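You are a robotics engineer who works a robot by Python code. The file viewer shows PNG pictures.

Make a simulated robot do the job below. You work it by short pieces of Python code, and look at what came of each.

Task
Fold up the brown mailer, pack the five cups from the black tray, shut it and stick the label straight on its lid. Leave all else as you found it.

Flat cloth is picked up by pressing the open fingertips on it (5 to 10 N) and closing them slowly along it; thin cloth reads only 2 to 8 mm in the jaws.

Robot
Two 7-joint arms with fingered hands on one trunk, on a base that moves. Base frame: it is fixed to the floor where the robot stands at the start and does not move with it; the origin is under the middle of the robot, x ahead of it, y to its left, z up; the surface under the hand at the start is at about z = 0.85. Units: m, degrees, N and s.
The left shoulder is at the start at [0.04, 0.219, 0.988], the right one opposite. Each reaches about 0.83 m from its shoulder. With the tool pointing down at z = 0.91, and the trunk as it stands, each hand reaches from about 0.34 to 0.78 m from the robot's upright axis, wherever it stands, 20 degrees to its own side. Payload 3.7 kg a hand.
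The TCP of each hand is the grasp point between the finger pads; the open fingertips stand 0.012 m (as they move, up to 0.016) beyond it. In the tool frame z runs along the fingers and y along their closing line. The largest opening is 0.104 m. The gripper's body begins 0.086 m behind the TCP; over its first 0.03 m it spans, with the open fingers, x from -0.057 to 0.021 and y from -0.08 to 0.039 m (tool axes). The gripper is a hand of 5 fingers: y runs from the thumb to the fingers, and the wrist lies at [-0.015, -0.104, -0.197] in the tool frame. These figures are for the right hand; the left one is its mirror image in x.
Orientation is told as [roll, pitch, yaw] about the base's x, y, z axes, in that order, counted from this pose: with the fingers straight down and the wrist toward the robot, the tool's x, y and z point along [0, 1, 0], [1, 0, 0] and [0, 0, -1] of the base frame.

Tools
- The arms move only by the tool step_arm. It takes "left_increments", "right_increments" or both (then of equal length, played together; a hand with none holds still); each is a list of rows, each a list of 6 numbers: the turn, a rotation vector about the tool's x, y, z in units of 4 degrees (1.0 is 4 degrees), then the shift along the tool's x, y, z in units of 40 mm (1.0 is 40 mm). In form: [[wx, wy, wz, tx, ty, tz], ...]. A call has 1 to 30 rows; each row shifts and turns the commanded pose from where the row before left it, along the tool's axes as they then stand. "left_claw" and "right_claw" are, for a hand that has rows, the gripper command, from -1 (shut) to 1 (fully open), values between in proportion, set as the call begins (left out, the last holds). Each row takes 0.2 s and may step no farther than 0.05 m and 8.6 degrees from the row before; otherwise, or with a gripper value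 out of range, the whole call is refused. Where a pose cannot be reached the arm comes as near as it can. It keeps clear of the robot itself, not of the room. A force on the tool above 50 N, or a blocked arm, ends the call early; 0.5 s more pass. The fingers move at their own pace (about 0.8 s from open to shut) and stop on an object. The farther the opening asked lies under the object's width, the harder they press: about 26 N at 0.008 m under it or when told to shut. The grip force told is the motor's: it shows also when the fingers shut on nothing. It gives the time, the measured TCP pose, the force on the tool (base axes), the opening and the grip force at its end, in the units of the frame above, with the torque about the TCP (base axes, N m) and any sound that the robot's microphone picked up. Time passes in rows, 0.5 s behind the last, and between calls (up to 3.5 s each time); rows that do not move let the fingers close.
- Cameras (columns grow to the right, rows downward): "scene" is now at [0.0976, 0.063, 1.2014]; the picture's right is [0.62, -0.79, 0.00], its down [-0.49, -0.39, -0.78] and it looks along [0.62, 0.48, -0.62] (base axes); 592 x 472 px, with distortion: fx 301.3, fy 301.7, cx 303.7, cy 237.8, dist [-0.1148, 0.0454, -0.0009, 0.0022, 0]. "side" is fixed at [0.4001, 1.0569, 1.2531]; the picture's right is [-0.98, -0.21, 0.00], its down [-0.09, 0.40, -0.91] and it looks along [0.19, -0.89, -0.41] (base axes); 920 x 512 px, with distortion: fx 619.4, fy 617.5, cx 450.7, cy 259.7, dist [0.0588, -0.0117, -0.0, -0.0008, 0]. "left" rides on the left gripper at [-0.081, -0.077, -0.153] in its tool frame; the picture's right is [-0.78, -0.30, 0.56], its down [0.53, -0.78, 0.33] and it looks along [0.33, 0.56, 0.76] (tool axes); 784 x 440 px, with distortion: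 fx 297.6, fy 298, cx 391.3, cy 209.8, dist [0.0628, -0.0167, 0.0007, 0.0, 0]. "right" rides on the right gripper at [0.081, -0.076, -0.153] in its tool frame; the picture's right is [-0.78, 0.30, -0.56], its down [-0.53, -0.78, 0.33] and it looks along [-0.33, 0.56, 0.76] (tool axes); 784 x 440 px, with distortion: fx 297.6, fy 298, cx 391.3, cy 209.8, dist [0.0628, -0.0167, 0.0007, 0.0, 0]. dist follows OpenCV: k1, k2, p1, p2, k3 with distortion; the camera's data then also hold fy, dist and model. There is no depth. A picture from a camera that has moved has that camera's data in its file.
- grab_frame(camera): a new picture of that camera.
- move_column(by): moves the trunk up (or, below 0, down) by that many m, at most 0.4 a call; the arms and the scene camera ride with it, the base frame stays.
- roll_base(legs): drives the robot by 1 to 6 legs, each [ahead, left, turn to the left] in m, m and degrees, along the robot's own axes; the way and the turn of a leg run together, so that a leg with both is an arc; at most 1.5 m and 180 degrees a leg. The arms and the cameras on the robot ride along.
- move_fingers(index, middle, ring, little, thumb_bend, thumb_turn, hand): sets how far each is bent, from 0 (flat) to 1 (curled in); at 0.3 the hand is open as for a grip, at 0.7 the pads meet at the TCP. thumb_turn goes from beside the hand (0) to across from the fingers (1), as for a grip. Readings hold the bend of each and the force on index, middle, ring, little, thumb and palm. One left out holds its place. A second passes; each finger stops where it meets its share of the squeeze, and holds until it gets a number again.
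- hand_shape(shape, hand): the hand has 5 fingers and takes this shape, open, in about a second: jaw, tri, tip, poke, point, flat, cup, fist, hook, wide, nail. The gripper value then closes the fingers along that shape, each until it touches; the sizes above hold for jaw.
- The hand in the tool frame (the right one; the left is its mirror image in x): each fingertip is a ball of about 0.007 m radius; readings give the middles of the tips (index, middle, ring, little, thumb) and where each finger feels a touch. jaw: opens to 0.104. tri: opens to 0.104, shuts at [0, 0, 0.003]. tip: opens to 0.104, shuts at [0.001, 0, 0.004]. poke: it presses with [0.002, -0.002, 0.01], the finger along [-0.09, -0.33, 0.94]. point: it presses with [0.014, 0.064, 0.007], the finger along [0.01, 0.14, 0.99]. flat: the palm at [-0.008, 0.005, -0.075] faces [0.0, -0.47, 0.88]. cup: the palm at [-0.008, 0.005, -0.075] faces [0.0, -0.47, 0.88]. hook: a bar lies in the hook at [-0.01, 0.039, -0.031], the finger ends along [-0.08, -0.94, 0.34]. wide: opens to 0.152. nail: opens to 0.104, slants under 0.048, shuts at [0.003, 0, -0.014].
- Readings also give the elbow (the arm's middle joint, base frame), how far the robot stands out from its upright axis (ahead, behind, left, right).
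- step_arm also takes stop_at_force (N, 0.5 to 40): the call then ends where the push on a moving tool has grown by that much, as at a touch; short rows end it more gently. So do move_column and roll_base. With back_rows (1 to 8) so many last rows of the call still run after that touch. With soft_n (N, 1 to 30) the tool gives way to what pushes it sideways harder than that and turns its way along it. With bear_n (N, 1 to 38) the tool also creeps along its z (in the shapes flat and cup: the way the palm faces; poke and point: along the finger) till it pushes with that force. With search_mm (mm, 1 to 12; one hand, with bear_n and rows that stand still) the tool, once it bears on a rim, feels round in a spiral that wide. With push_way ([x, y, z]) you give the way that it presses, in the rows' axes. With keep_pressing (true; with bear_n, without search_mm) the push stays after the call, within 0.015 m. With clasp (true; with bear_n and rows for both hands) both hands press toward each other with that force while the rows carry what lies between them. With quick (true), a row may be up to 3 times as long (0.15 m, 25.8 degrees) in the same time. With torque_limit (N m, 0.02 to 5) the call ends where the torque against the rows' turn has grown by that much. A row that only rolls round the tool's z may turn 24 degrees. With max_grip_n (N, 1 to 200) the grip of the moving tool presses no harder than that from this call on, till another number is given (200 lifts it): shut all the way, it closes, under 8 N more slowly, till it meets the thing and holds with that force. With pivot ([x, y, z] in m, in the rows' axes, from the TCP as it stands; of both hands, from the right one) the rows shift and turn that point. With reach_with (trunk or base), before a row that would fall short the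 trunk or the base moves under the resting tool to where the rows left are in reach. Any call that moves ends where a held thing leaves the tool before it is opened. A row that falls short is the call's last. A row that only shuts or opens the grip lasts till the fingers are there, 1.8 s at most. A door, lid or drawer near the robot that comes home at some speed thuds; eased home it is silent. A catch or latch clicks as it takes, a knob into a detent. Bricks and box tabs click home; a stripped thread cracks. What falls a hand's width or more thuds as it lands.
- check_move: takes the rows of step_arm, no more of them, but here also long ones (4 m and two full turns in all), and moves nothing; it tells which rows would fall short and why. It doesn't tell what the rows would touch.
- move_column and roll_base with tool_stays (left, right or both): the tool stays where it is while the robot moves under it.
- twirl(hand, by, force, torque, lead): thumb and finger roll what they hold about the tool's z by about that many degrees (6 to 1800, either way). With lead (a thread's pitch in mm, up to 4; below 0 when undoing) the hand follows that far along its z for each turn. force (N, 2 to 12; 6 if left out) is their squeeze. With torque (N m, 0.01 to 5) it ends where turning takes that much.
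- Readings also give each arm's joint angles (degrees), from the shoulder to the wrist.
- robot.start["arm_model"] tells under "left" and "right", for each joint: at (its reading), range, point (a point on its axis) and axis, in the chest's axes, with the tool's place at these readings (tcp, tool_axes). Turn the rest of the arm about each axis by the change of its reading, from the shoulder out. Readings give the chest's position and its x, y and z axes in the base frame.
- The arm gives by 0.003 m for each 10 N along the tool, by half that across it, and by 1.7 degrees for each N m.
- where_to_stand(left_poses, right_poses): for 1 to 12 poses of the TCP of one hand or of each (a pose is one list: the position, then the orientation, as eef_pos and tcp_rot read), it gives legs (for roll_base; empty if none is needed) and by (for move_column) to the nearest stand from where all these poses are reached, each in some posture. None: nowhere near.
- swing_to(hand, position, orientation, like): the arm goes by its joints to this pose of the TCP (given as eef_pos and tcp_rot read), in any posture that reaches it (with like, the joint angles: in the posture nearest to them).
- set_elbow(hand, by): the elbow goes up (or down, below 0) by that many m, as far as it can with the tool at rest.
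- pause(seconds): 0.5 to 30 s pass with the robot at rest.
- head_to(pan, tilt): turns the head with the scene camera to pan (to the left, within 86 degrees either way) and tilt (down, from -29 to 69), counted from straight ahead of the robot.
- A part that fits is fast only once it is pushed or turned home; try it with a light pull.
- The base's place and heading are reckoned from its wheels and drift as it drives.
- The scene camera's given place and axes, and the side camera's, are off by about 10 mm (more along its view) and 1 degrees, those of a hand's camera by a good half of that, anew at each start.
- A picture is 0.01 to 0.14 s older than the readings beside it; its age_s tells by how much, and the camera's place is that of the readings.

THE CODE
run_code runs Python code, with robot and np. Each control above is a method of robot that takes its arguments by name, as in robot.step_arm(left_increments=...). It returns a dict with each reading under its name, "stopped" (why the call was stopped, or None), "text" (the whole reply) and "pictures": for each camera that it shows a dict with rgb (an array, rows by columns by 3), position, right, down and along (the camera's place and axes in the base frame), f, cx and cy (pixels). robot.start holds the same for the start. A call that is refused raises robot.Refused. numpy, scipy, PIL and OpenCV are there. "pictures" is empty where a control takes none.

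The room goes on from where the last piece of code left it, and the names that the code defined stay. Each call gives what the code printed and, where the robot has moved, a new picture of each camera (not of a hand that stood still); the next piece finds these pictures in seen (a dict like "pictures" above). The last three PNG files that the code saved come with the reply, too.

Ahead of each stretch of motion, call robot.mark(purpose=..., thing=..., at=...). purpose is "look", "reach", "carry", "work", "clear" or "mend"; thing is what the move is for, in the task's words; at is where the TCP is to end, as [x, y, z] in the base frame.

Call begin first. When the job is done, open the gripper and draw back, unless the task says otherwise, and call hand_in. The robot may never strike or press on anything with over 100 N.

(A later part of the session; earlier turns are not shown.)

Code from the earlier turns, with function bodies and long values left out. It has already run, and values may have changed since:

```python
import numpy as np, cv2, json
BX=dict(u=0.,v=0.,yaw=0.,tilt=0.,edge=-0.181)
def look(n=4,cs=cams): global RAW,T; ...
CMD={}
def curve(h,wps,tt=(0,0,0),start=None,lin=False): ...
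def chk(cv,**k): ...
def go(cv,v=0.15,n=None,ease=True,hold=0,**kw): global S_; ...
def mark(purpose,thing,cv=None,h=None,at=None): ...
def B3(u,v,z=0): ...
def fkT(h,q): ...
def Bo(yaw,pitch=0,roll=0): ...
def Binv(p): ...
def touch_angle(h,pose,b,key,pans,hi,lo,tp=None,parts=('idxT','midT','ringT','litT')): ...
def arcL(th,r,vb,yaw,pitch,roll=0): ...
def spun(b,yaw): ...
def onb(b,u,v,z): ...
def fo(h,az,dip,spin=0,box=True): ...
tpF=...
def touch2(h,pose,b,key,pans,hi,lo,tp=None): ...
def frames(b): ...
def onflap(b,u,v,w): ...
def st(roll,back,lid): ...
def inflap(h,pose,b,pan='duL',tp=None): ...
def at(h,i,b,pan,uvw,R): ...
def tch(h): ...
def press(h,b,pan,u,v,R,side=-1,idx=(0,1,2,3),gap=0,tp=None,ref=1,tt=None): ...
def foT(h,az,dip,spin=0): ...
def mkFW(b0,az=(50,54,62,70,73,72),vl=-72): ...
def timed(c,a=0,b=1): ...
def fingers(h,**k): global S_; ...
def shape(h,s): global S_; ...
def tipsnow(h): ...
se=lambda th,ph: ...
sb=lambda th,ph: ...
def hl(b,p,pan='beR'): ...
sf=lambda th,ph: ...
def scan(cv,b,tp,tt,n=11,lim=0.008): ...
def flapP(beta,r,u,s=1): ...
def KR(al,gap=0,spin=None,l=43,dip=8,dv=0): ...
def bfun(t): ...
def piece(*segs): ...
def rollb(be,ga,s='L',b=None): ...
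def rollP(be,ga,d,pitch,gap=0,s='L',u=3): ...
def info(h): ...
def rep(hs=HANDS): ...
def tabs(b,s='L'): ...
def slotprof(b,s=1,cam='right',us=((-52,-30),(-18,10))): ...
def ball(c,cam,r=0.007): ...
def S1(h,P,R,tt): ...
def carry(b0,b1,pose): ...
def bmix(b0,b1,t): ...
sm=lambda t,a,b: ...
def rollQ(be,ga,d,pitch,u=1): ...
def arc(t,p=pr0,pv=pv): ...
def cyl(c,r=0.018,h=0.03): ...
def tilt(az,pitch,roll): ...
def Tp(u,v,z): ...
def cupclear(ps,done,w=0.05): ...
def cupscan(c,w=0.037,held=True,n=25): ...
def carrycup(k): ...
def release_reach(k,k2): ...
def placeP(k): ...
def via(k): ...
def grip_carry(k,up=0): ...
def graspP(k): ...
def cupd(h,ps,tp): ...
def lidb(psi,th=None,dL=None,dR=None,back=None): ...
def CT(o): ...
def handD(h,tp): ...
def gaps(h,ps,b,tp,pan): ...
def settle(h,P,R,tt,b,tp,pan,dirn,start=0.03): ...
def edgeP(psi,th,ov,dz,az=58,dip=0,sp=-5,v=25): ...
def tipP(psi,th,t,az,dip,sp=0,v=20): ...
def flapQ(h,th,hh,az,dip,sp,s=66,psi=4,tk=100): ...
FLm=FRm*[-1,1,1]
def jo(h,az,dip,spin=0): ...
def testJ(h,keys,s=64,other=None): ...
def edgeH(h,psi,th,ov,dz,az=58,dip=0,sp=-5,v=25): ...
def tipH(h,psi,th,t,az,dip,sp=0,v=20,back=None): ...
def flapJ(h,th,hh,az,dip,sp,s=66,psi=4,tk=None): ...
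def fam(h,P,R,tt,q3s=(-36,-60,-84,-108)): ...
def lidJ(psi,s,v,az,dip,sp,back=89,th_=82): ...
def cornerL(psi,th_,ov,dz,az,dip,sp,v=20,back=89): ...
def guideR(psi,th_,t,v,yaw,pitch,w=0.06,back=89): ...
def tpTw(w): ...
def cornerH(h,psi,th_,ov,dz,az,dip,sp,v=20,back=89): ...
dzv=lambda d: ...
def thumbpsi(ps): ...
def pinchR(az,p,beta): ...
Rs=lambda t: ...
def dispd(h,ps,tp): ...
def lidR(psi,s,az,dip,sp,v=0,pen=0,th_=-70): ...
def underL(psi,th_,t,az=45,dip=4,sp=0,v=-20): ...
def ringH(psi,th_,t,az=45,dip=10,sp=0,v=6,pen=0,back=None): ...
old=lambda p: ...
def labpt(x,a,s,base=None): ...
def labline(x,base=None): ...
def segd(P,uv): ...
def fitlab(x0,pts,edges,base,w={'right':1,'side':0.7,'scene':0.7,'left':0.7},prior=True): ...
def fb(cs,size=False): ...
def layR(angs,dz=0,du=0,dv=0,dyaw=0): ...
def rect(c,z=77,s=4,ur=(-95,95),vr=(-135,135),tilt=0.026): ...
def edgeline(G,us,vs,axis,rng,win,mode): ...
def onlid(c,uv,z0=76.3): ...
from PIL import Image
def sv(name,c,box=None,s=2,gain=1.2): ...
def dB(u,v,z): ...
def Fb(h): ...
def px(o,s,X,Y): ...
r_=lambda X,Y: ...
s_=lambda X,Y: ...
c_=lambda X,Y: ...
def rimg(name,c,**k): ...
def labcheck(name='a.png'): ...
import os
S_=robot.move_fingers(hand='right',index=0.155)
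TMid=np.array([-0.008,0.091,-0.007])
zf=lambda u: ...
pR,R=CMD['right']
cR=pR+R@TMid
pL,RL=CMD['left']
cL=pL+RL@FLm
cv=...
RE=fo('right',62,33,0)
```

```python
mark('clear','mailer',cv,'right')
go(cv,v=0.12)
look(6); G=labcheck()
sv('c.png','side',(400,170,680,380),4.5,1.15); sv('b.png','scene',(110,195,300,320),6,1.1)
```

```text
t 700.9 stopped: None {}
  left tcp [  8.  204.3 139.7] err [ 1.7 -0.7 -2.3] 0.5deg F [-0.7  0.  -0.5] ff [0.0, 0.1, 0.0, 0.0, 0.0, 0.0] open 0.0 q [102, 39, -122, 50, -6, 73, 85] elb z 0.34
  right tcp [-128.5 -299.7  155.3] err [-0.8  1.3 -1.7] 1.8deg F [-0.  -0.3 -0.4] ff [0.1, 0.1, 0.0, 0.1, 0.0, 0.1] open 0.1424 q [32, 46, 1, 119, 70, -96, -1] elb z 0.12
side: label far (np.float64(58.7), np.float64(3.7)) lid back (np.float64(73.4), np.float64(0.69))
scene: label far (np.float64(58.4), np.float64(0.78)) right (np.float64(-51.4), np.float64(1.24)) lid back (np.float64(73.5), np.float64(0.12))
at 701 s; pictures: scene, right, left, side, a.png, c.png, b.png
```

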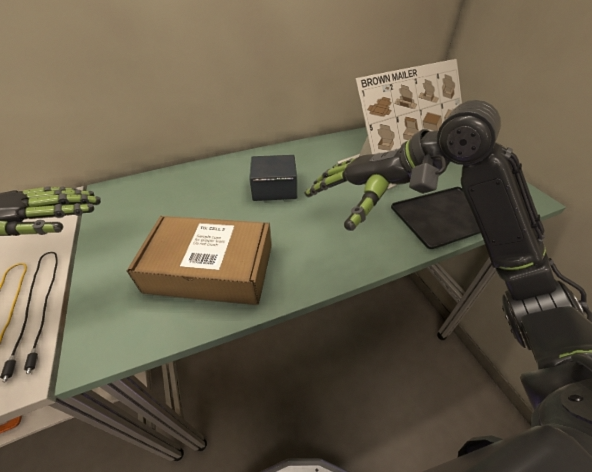

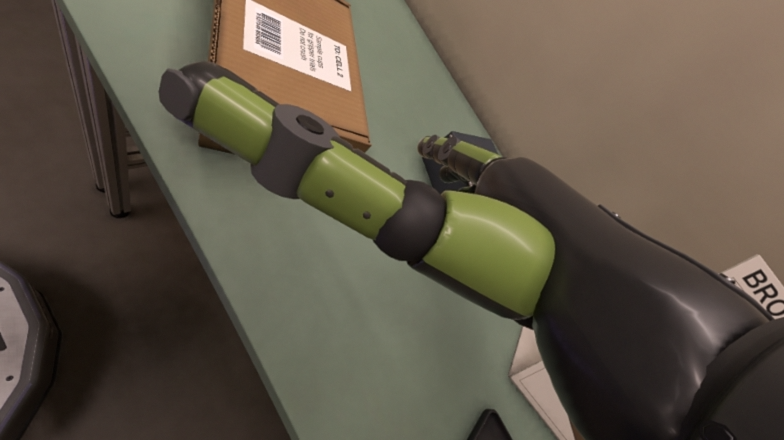

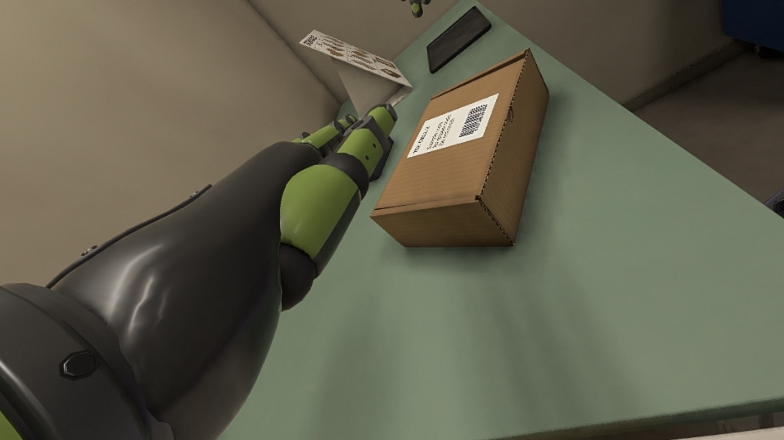

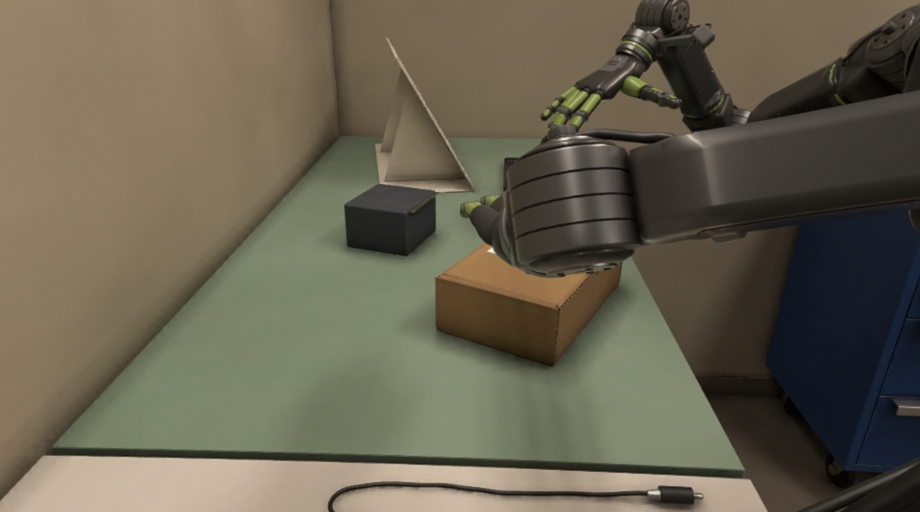

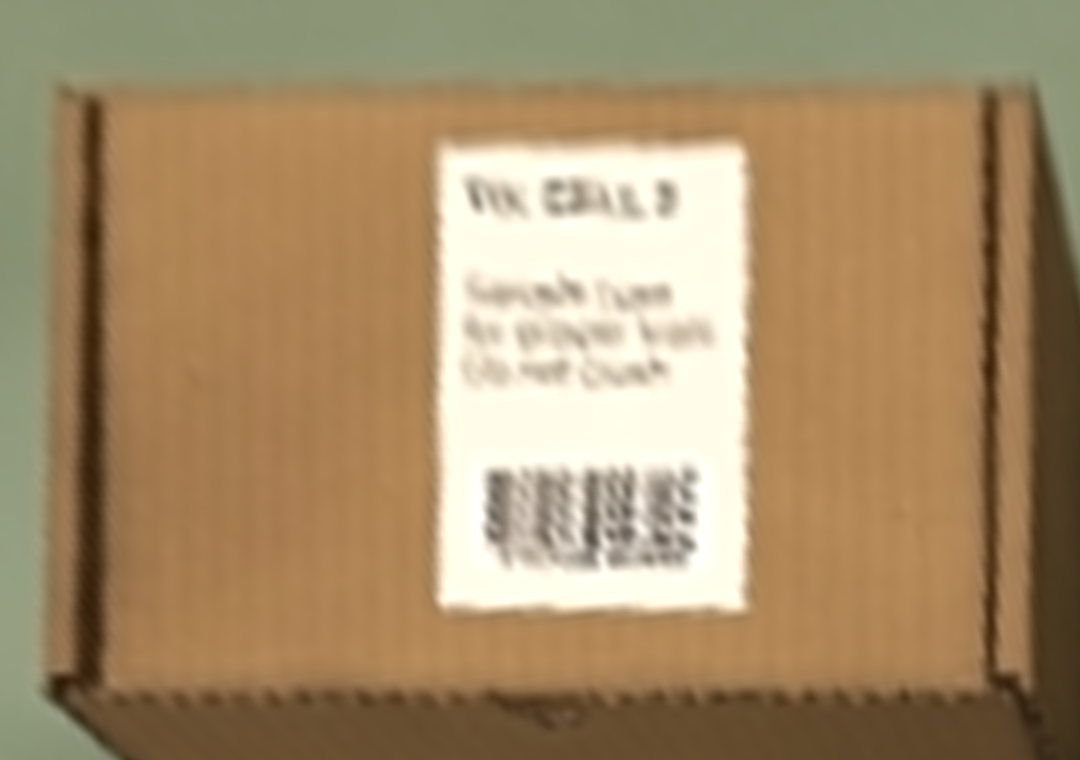

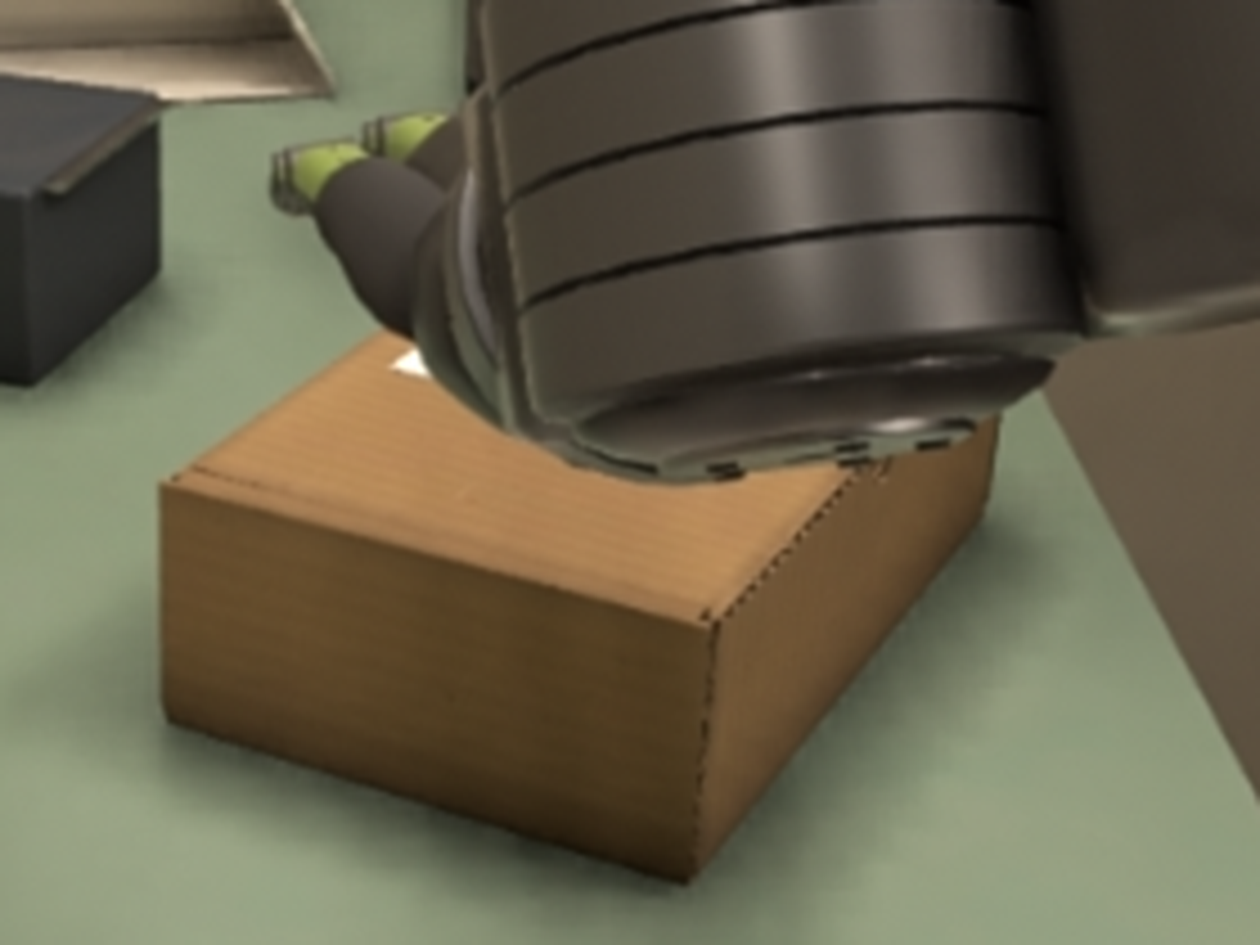

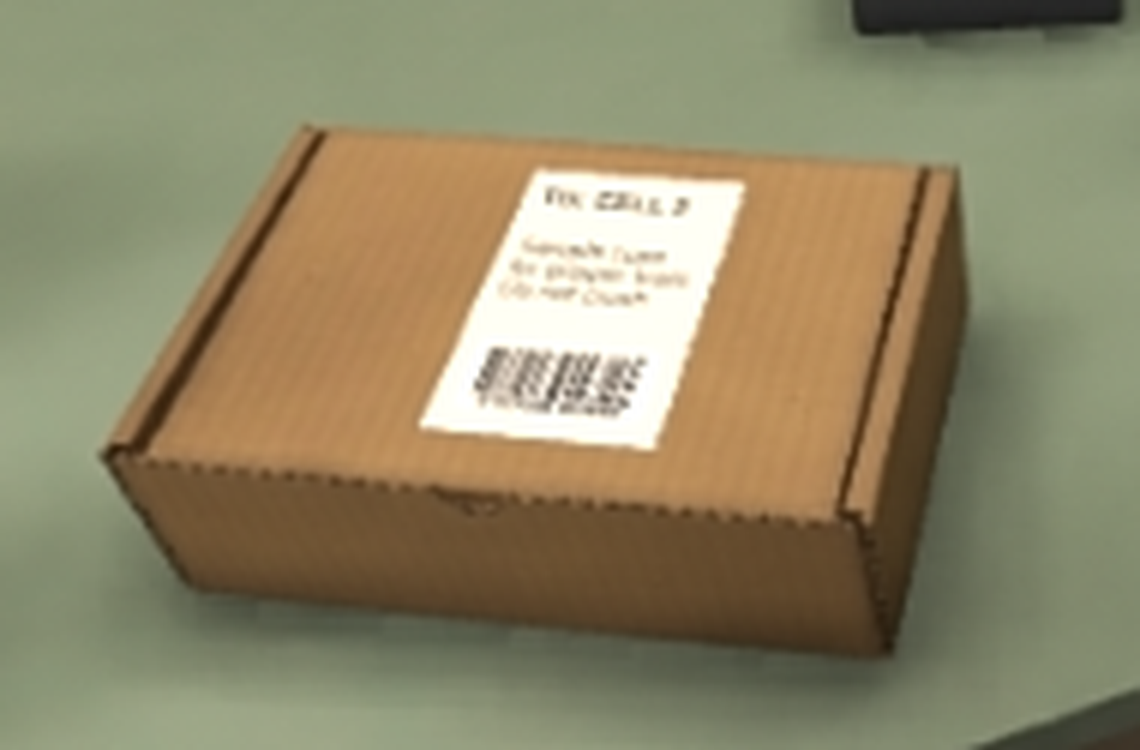

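```python
L0=np.asarray(T['left']['rgb']).astype(float)
S_=robot.pause(seconds=5); rep()
look(8); G,us,vs=rimg('a.png','scene'); os.remove('a.png')
print('label left',edgeline(G,us,vs,'u',(-52,53),(20,31),'edge'),'right',edgeline(G,us,vs,'u',(-52,53),(-58,-47),'edge'))
print('label far',edgeline(G,us,vs,'v',(-48,21),(53,67),'edge'),'near',edgeline(G,us,vs,'v',(-48,21),(-63,-52),'edge'))
print('lid gaps',edgeline(G,us,vs,'u',(-65,65),(106,118),'dark'),edgeline(G,us,vs,'u',(-65,65),(-119,-107),'dark'))
L1=np.asarray(T['left']['rgb']).astype(float); print('change in left picture over box',np.abs(L1-L0)[40:250,370:555].mean(),np.abs(L1-L0)[260:400,560:780].mean())
sv('b.png','left',(360,30,570,260),5,1.3)
st=robot.start['pictures']
Image.fromarray(np.vstack([np.asarray(st['side']['rgb']),np.asarray(T['side']['rgb']).astype(np.uint8)])).save('c.png')
Image.fromarray(np.hstack([np.asarray(st['scene']['rgb']),np.asarray(T['scene']['rgb']).astype(np.uint8)])).save('a.png')
```

```text
t 705.9 stopped: None {}
  left tcp [  7.9 204.2 139.7] err [ 1.6 -0.8 -2.3] 0.5deg F [ 0.1  0.5 -0.3] ff [0.0, 0.0, 0.1, 0.0, 0.0, 0.0] open 0.0 q [102, 39, -122, 50, -6, 73, 85] elb z 0.34
  right tcp [-128.5 -299.7  155.3] err [-0.8  1.3 -1.7] 1.6deg F [ 0.4  1.5 -0.9] ff [0.0, 0.1, 0.0, 0.0, 0.0, 0.1] open 0.1424 q [32, 46, 1, 119, 70, -96, -1] elb z 0.12
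label left (np.float64(25.3), np.float64(-0.05)) right (np.float64(-51.3), np.float64(-0.06))
label far (np.float64(58.4), np.float64(0.77)) near (np.float64(-56.9), np.float64(-0.15))
lid gaps (np.float64(112.2), np.float64(-0.32)) (np.float64(-112.5), np.float64(-0.02))
change in left picture over box 2.146330258830259 2.433393308080808
at 706 s; pictures: scene, side, b.png, c.png, a.png
```

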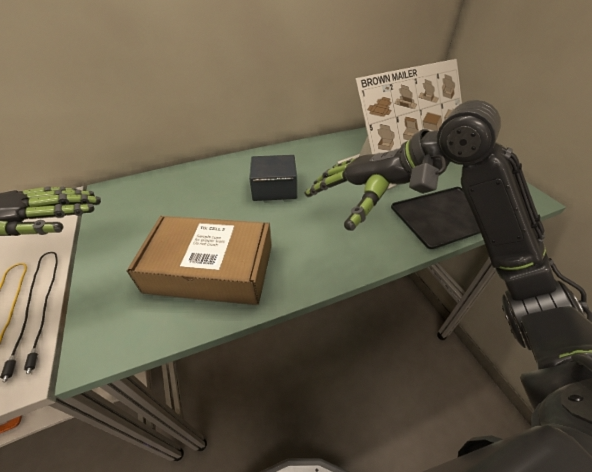

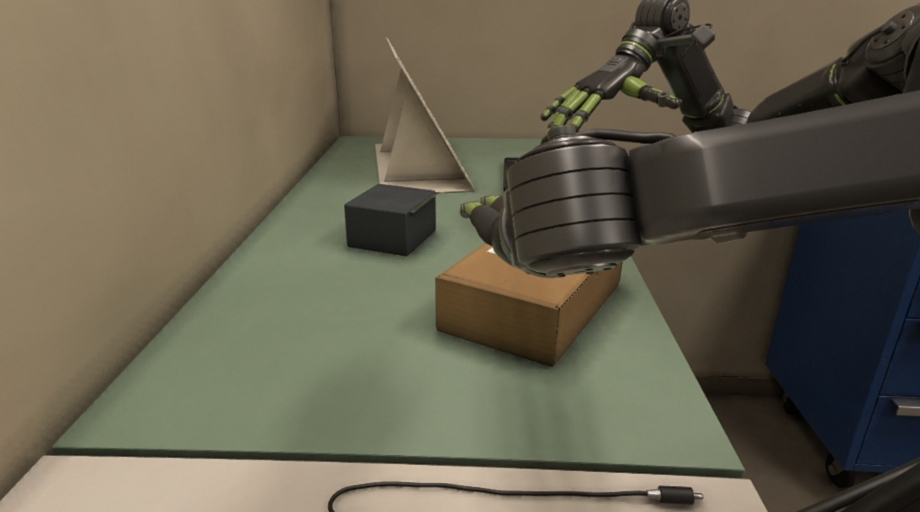

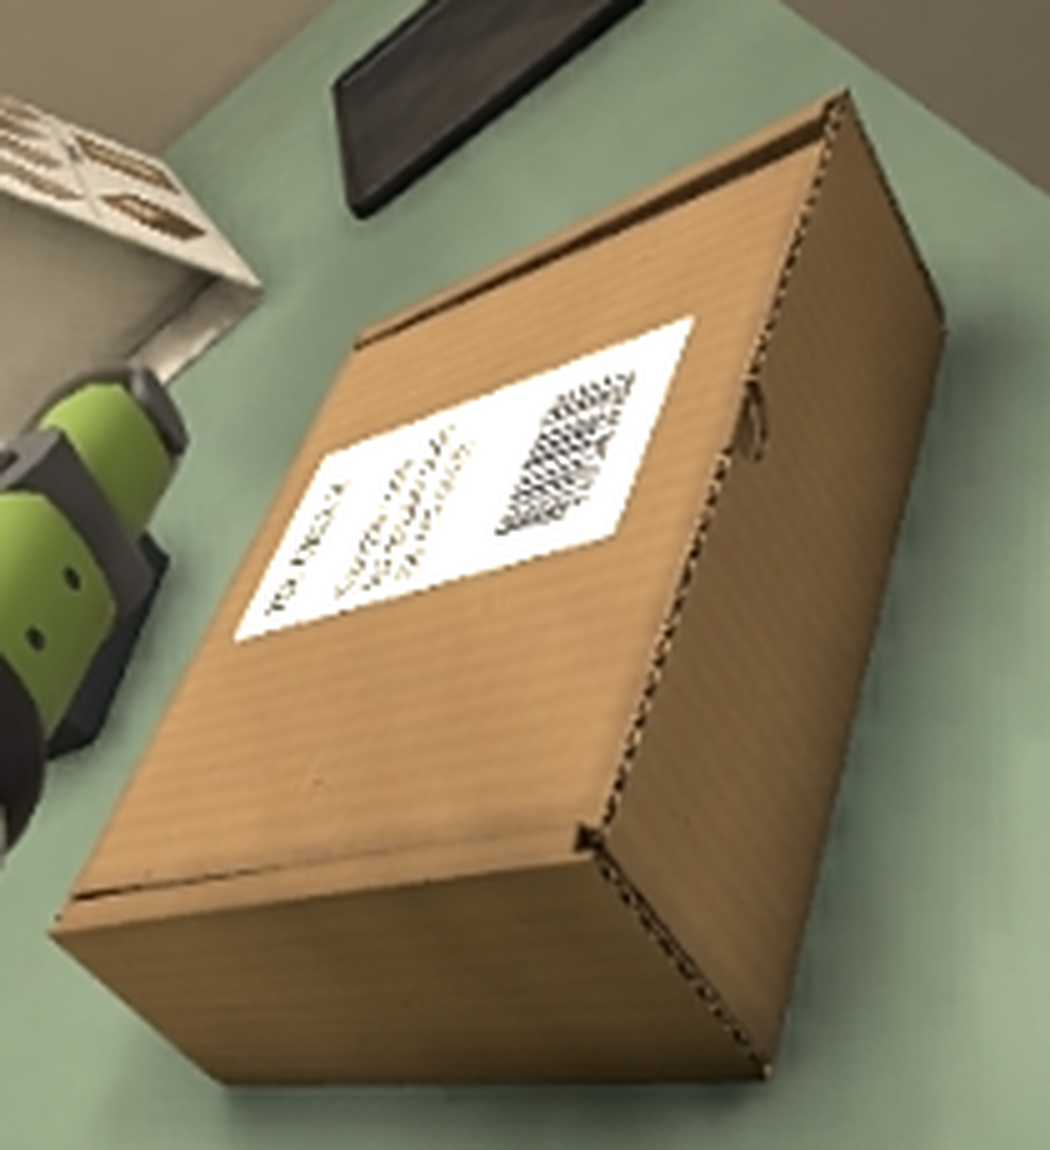

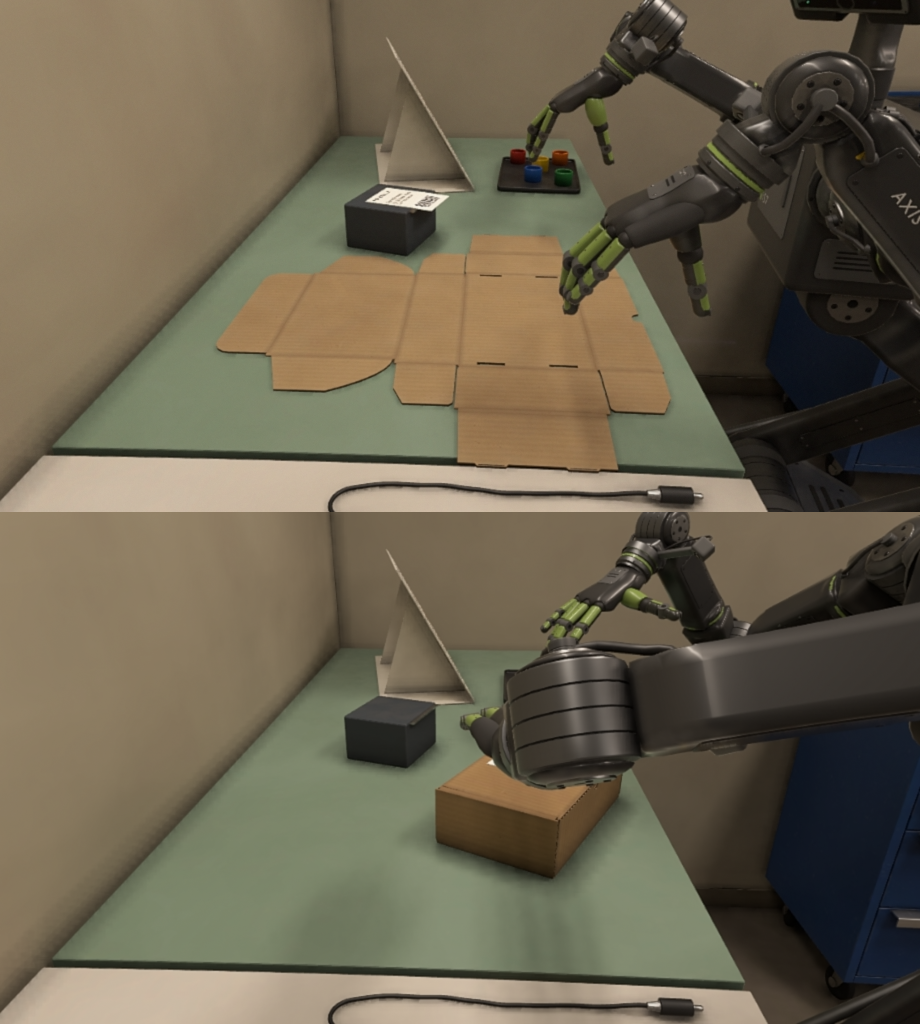

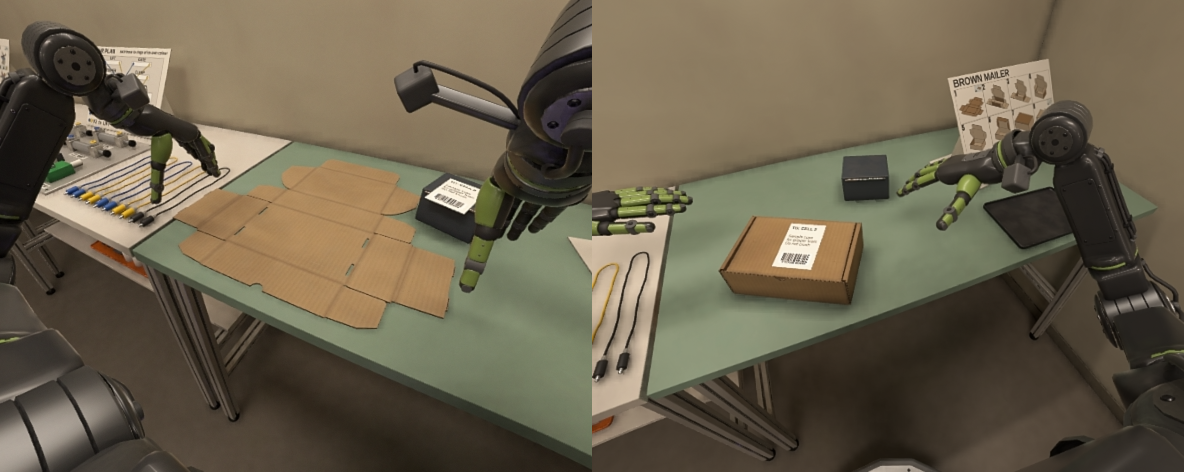

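Request:
hand_in()

```text
Handed in.
```

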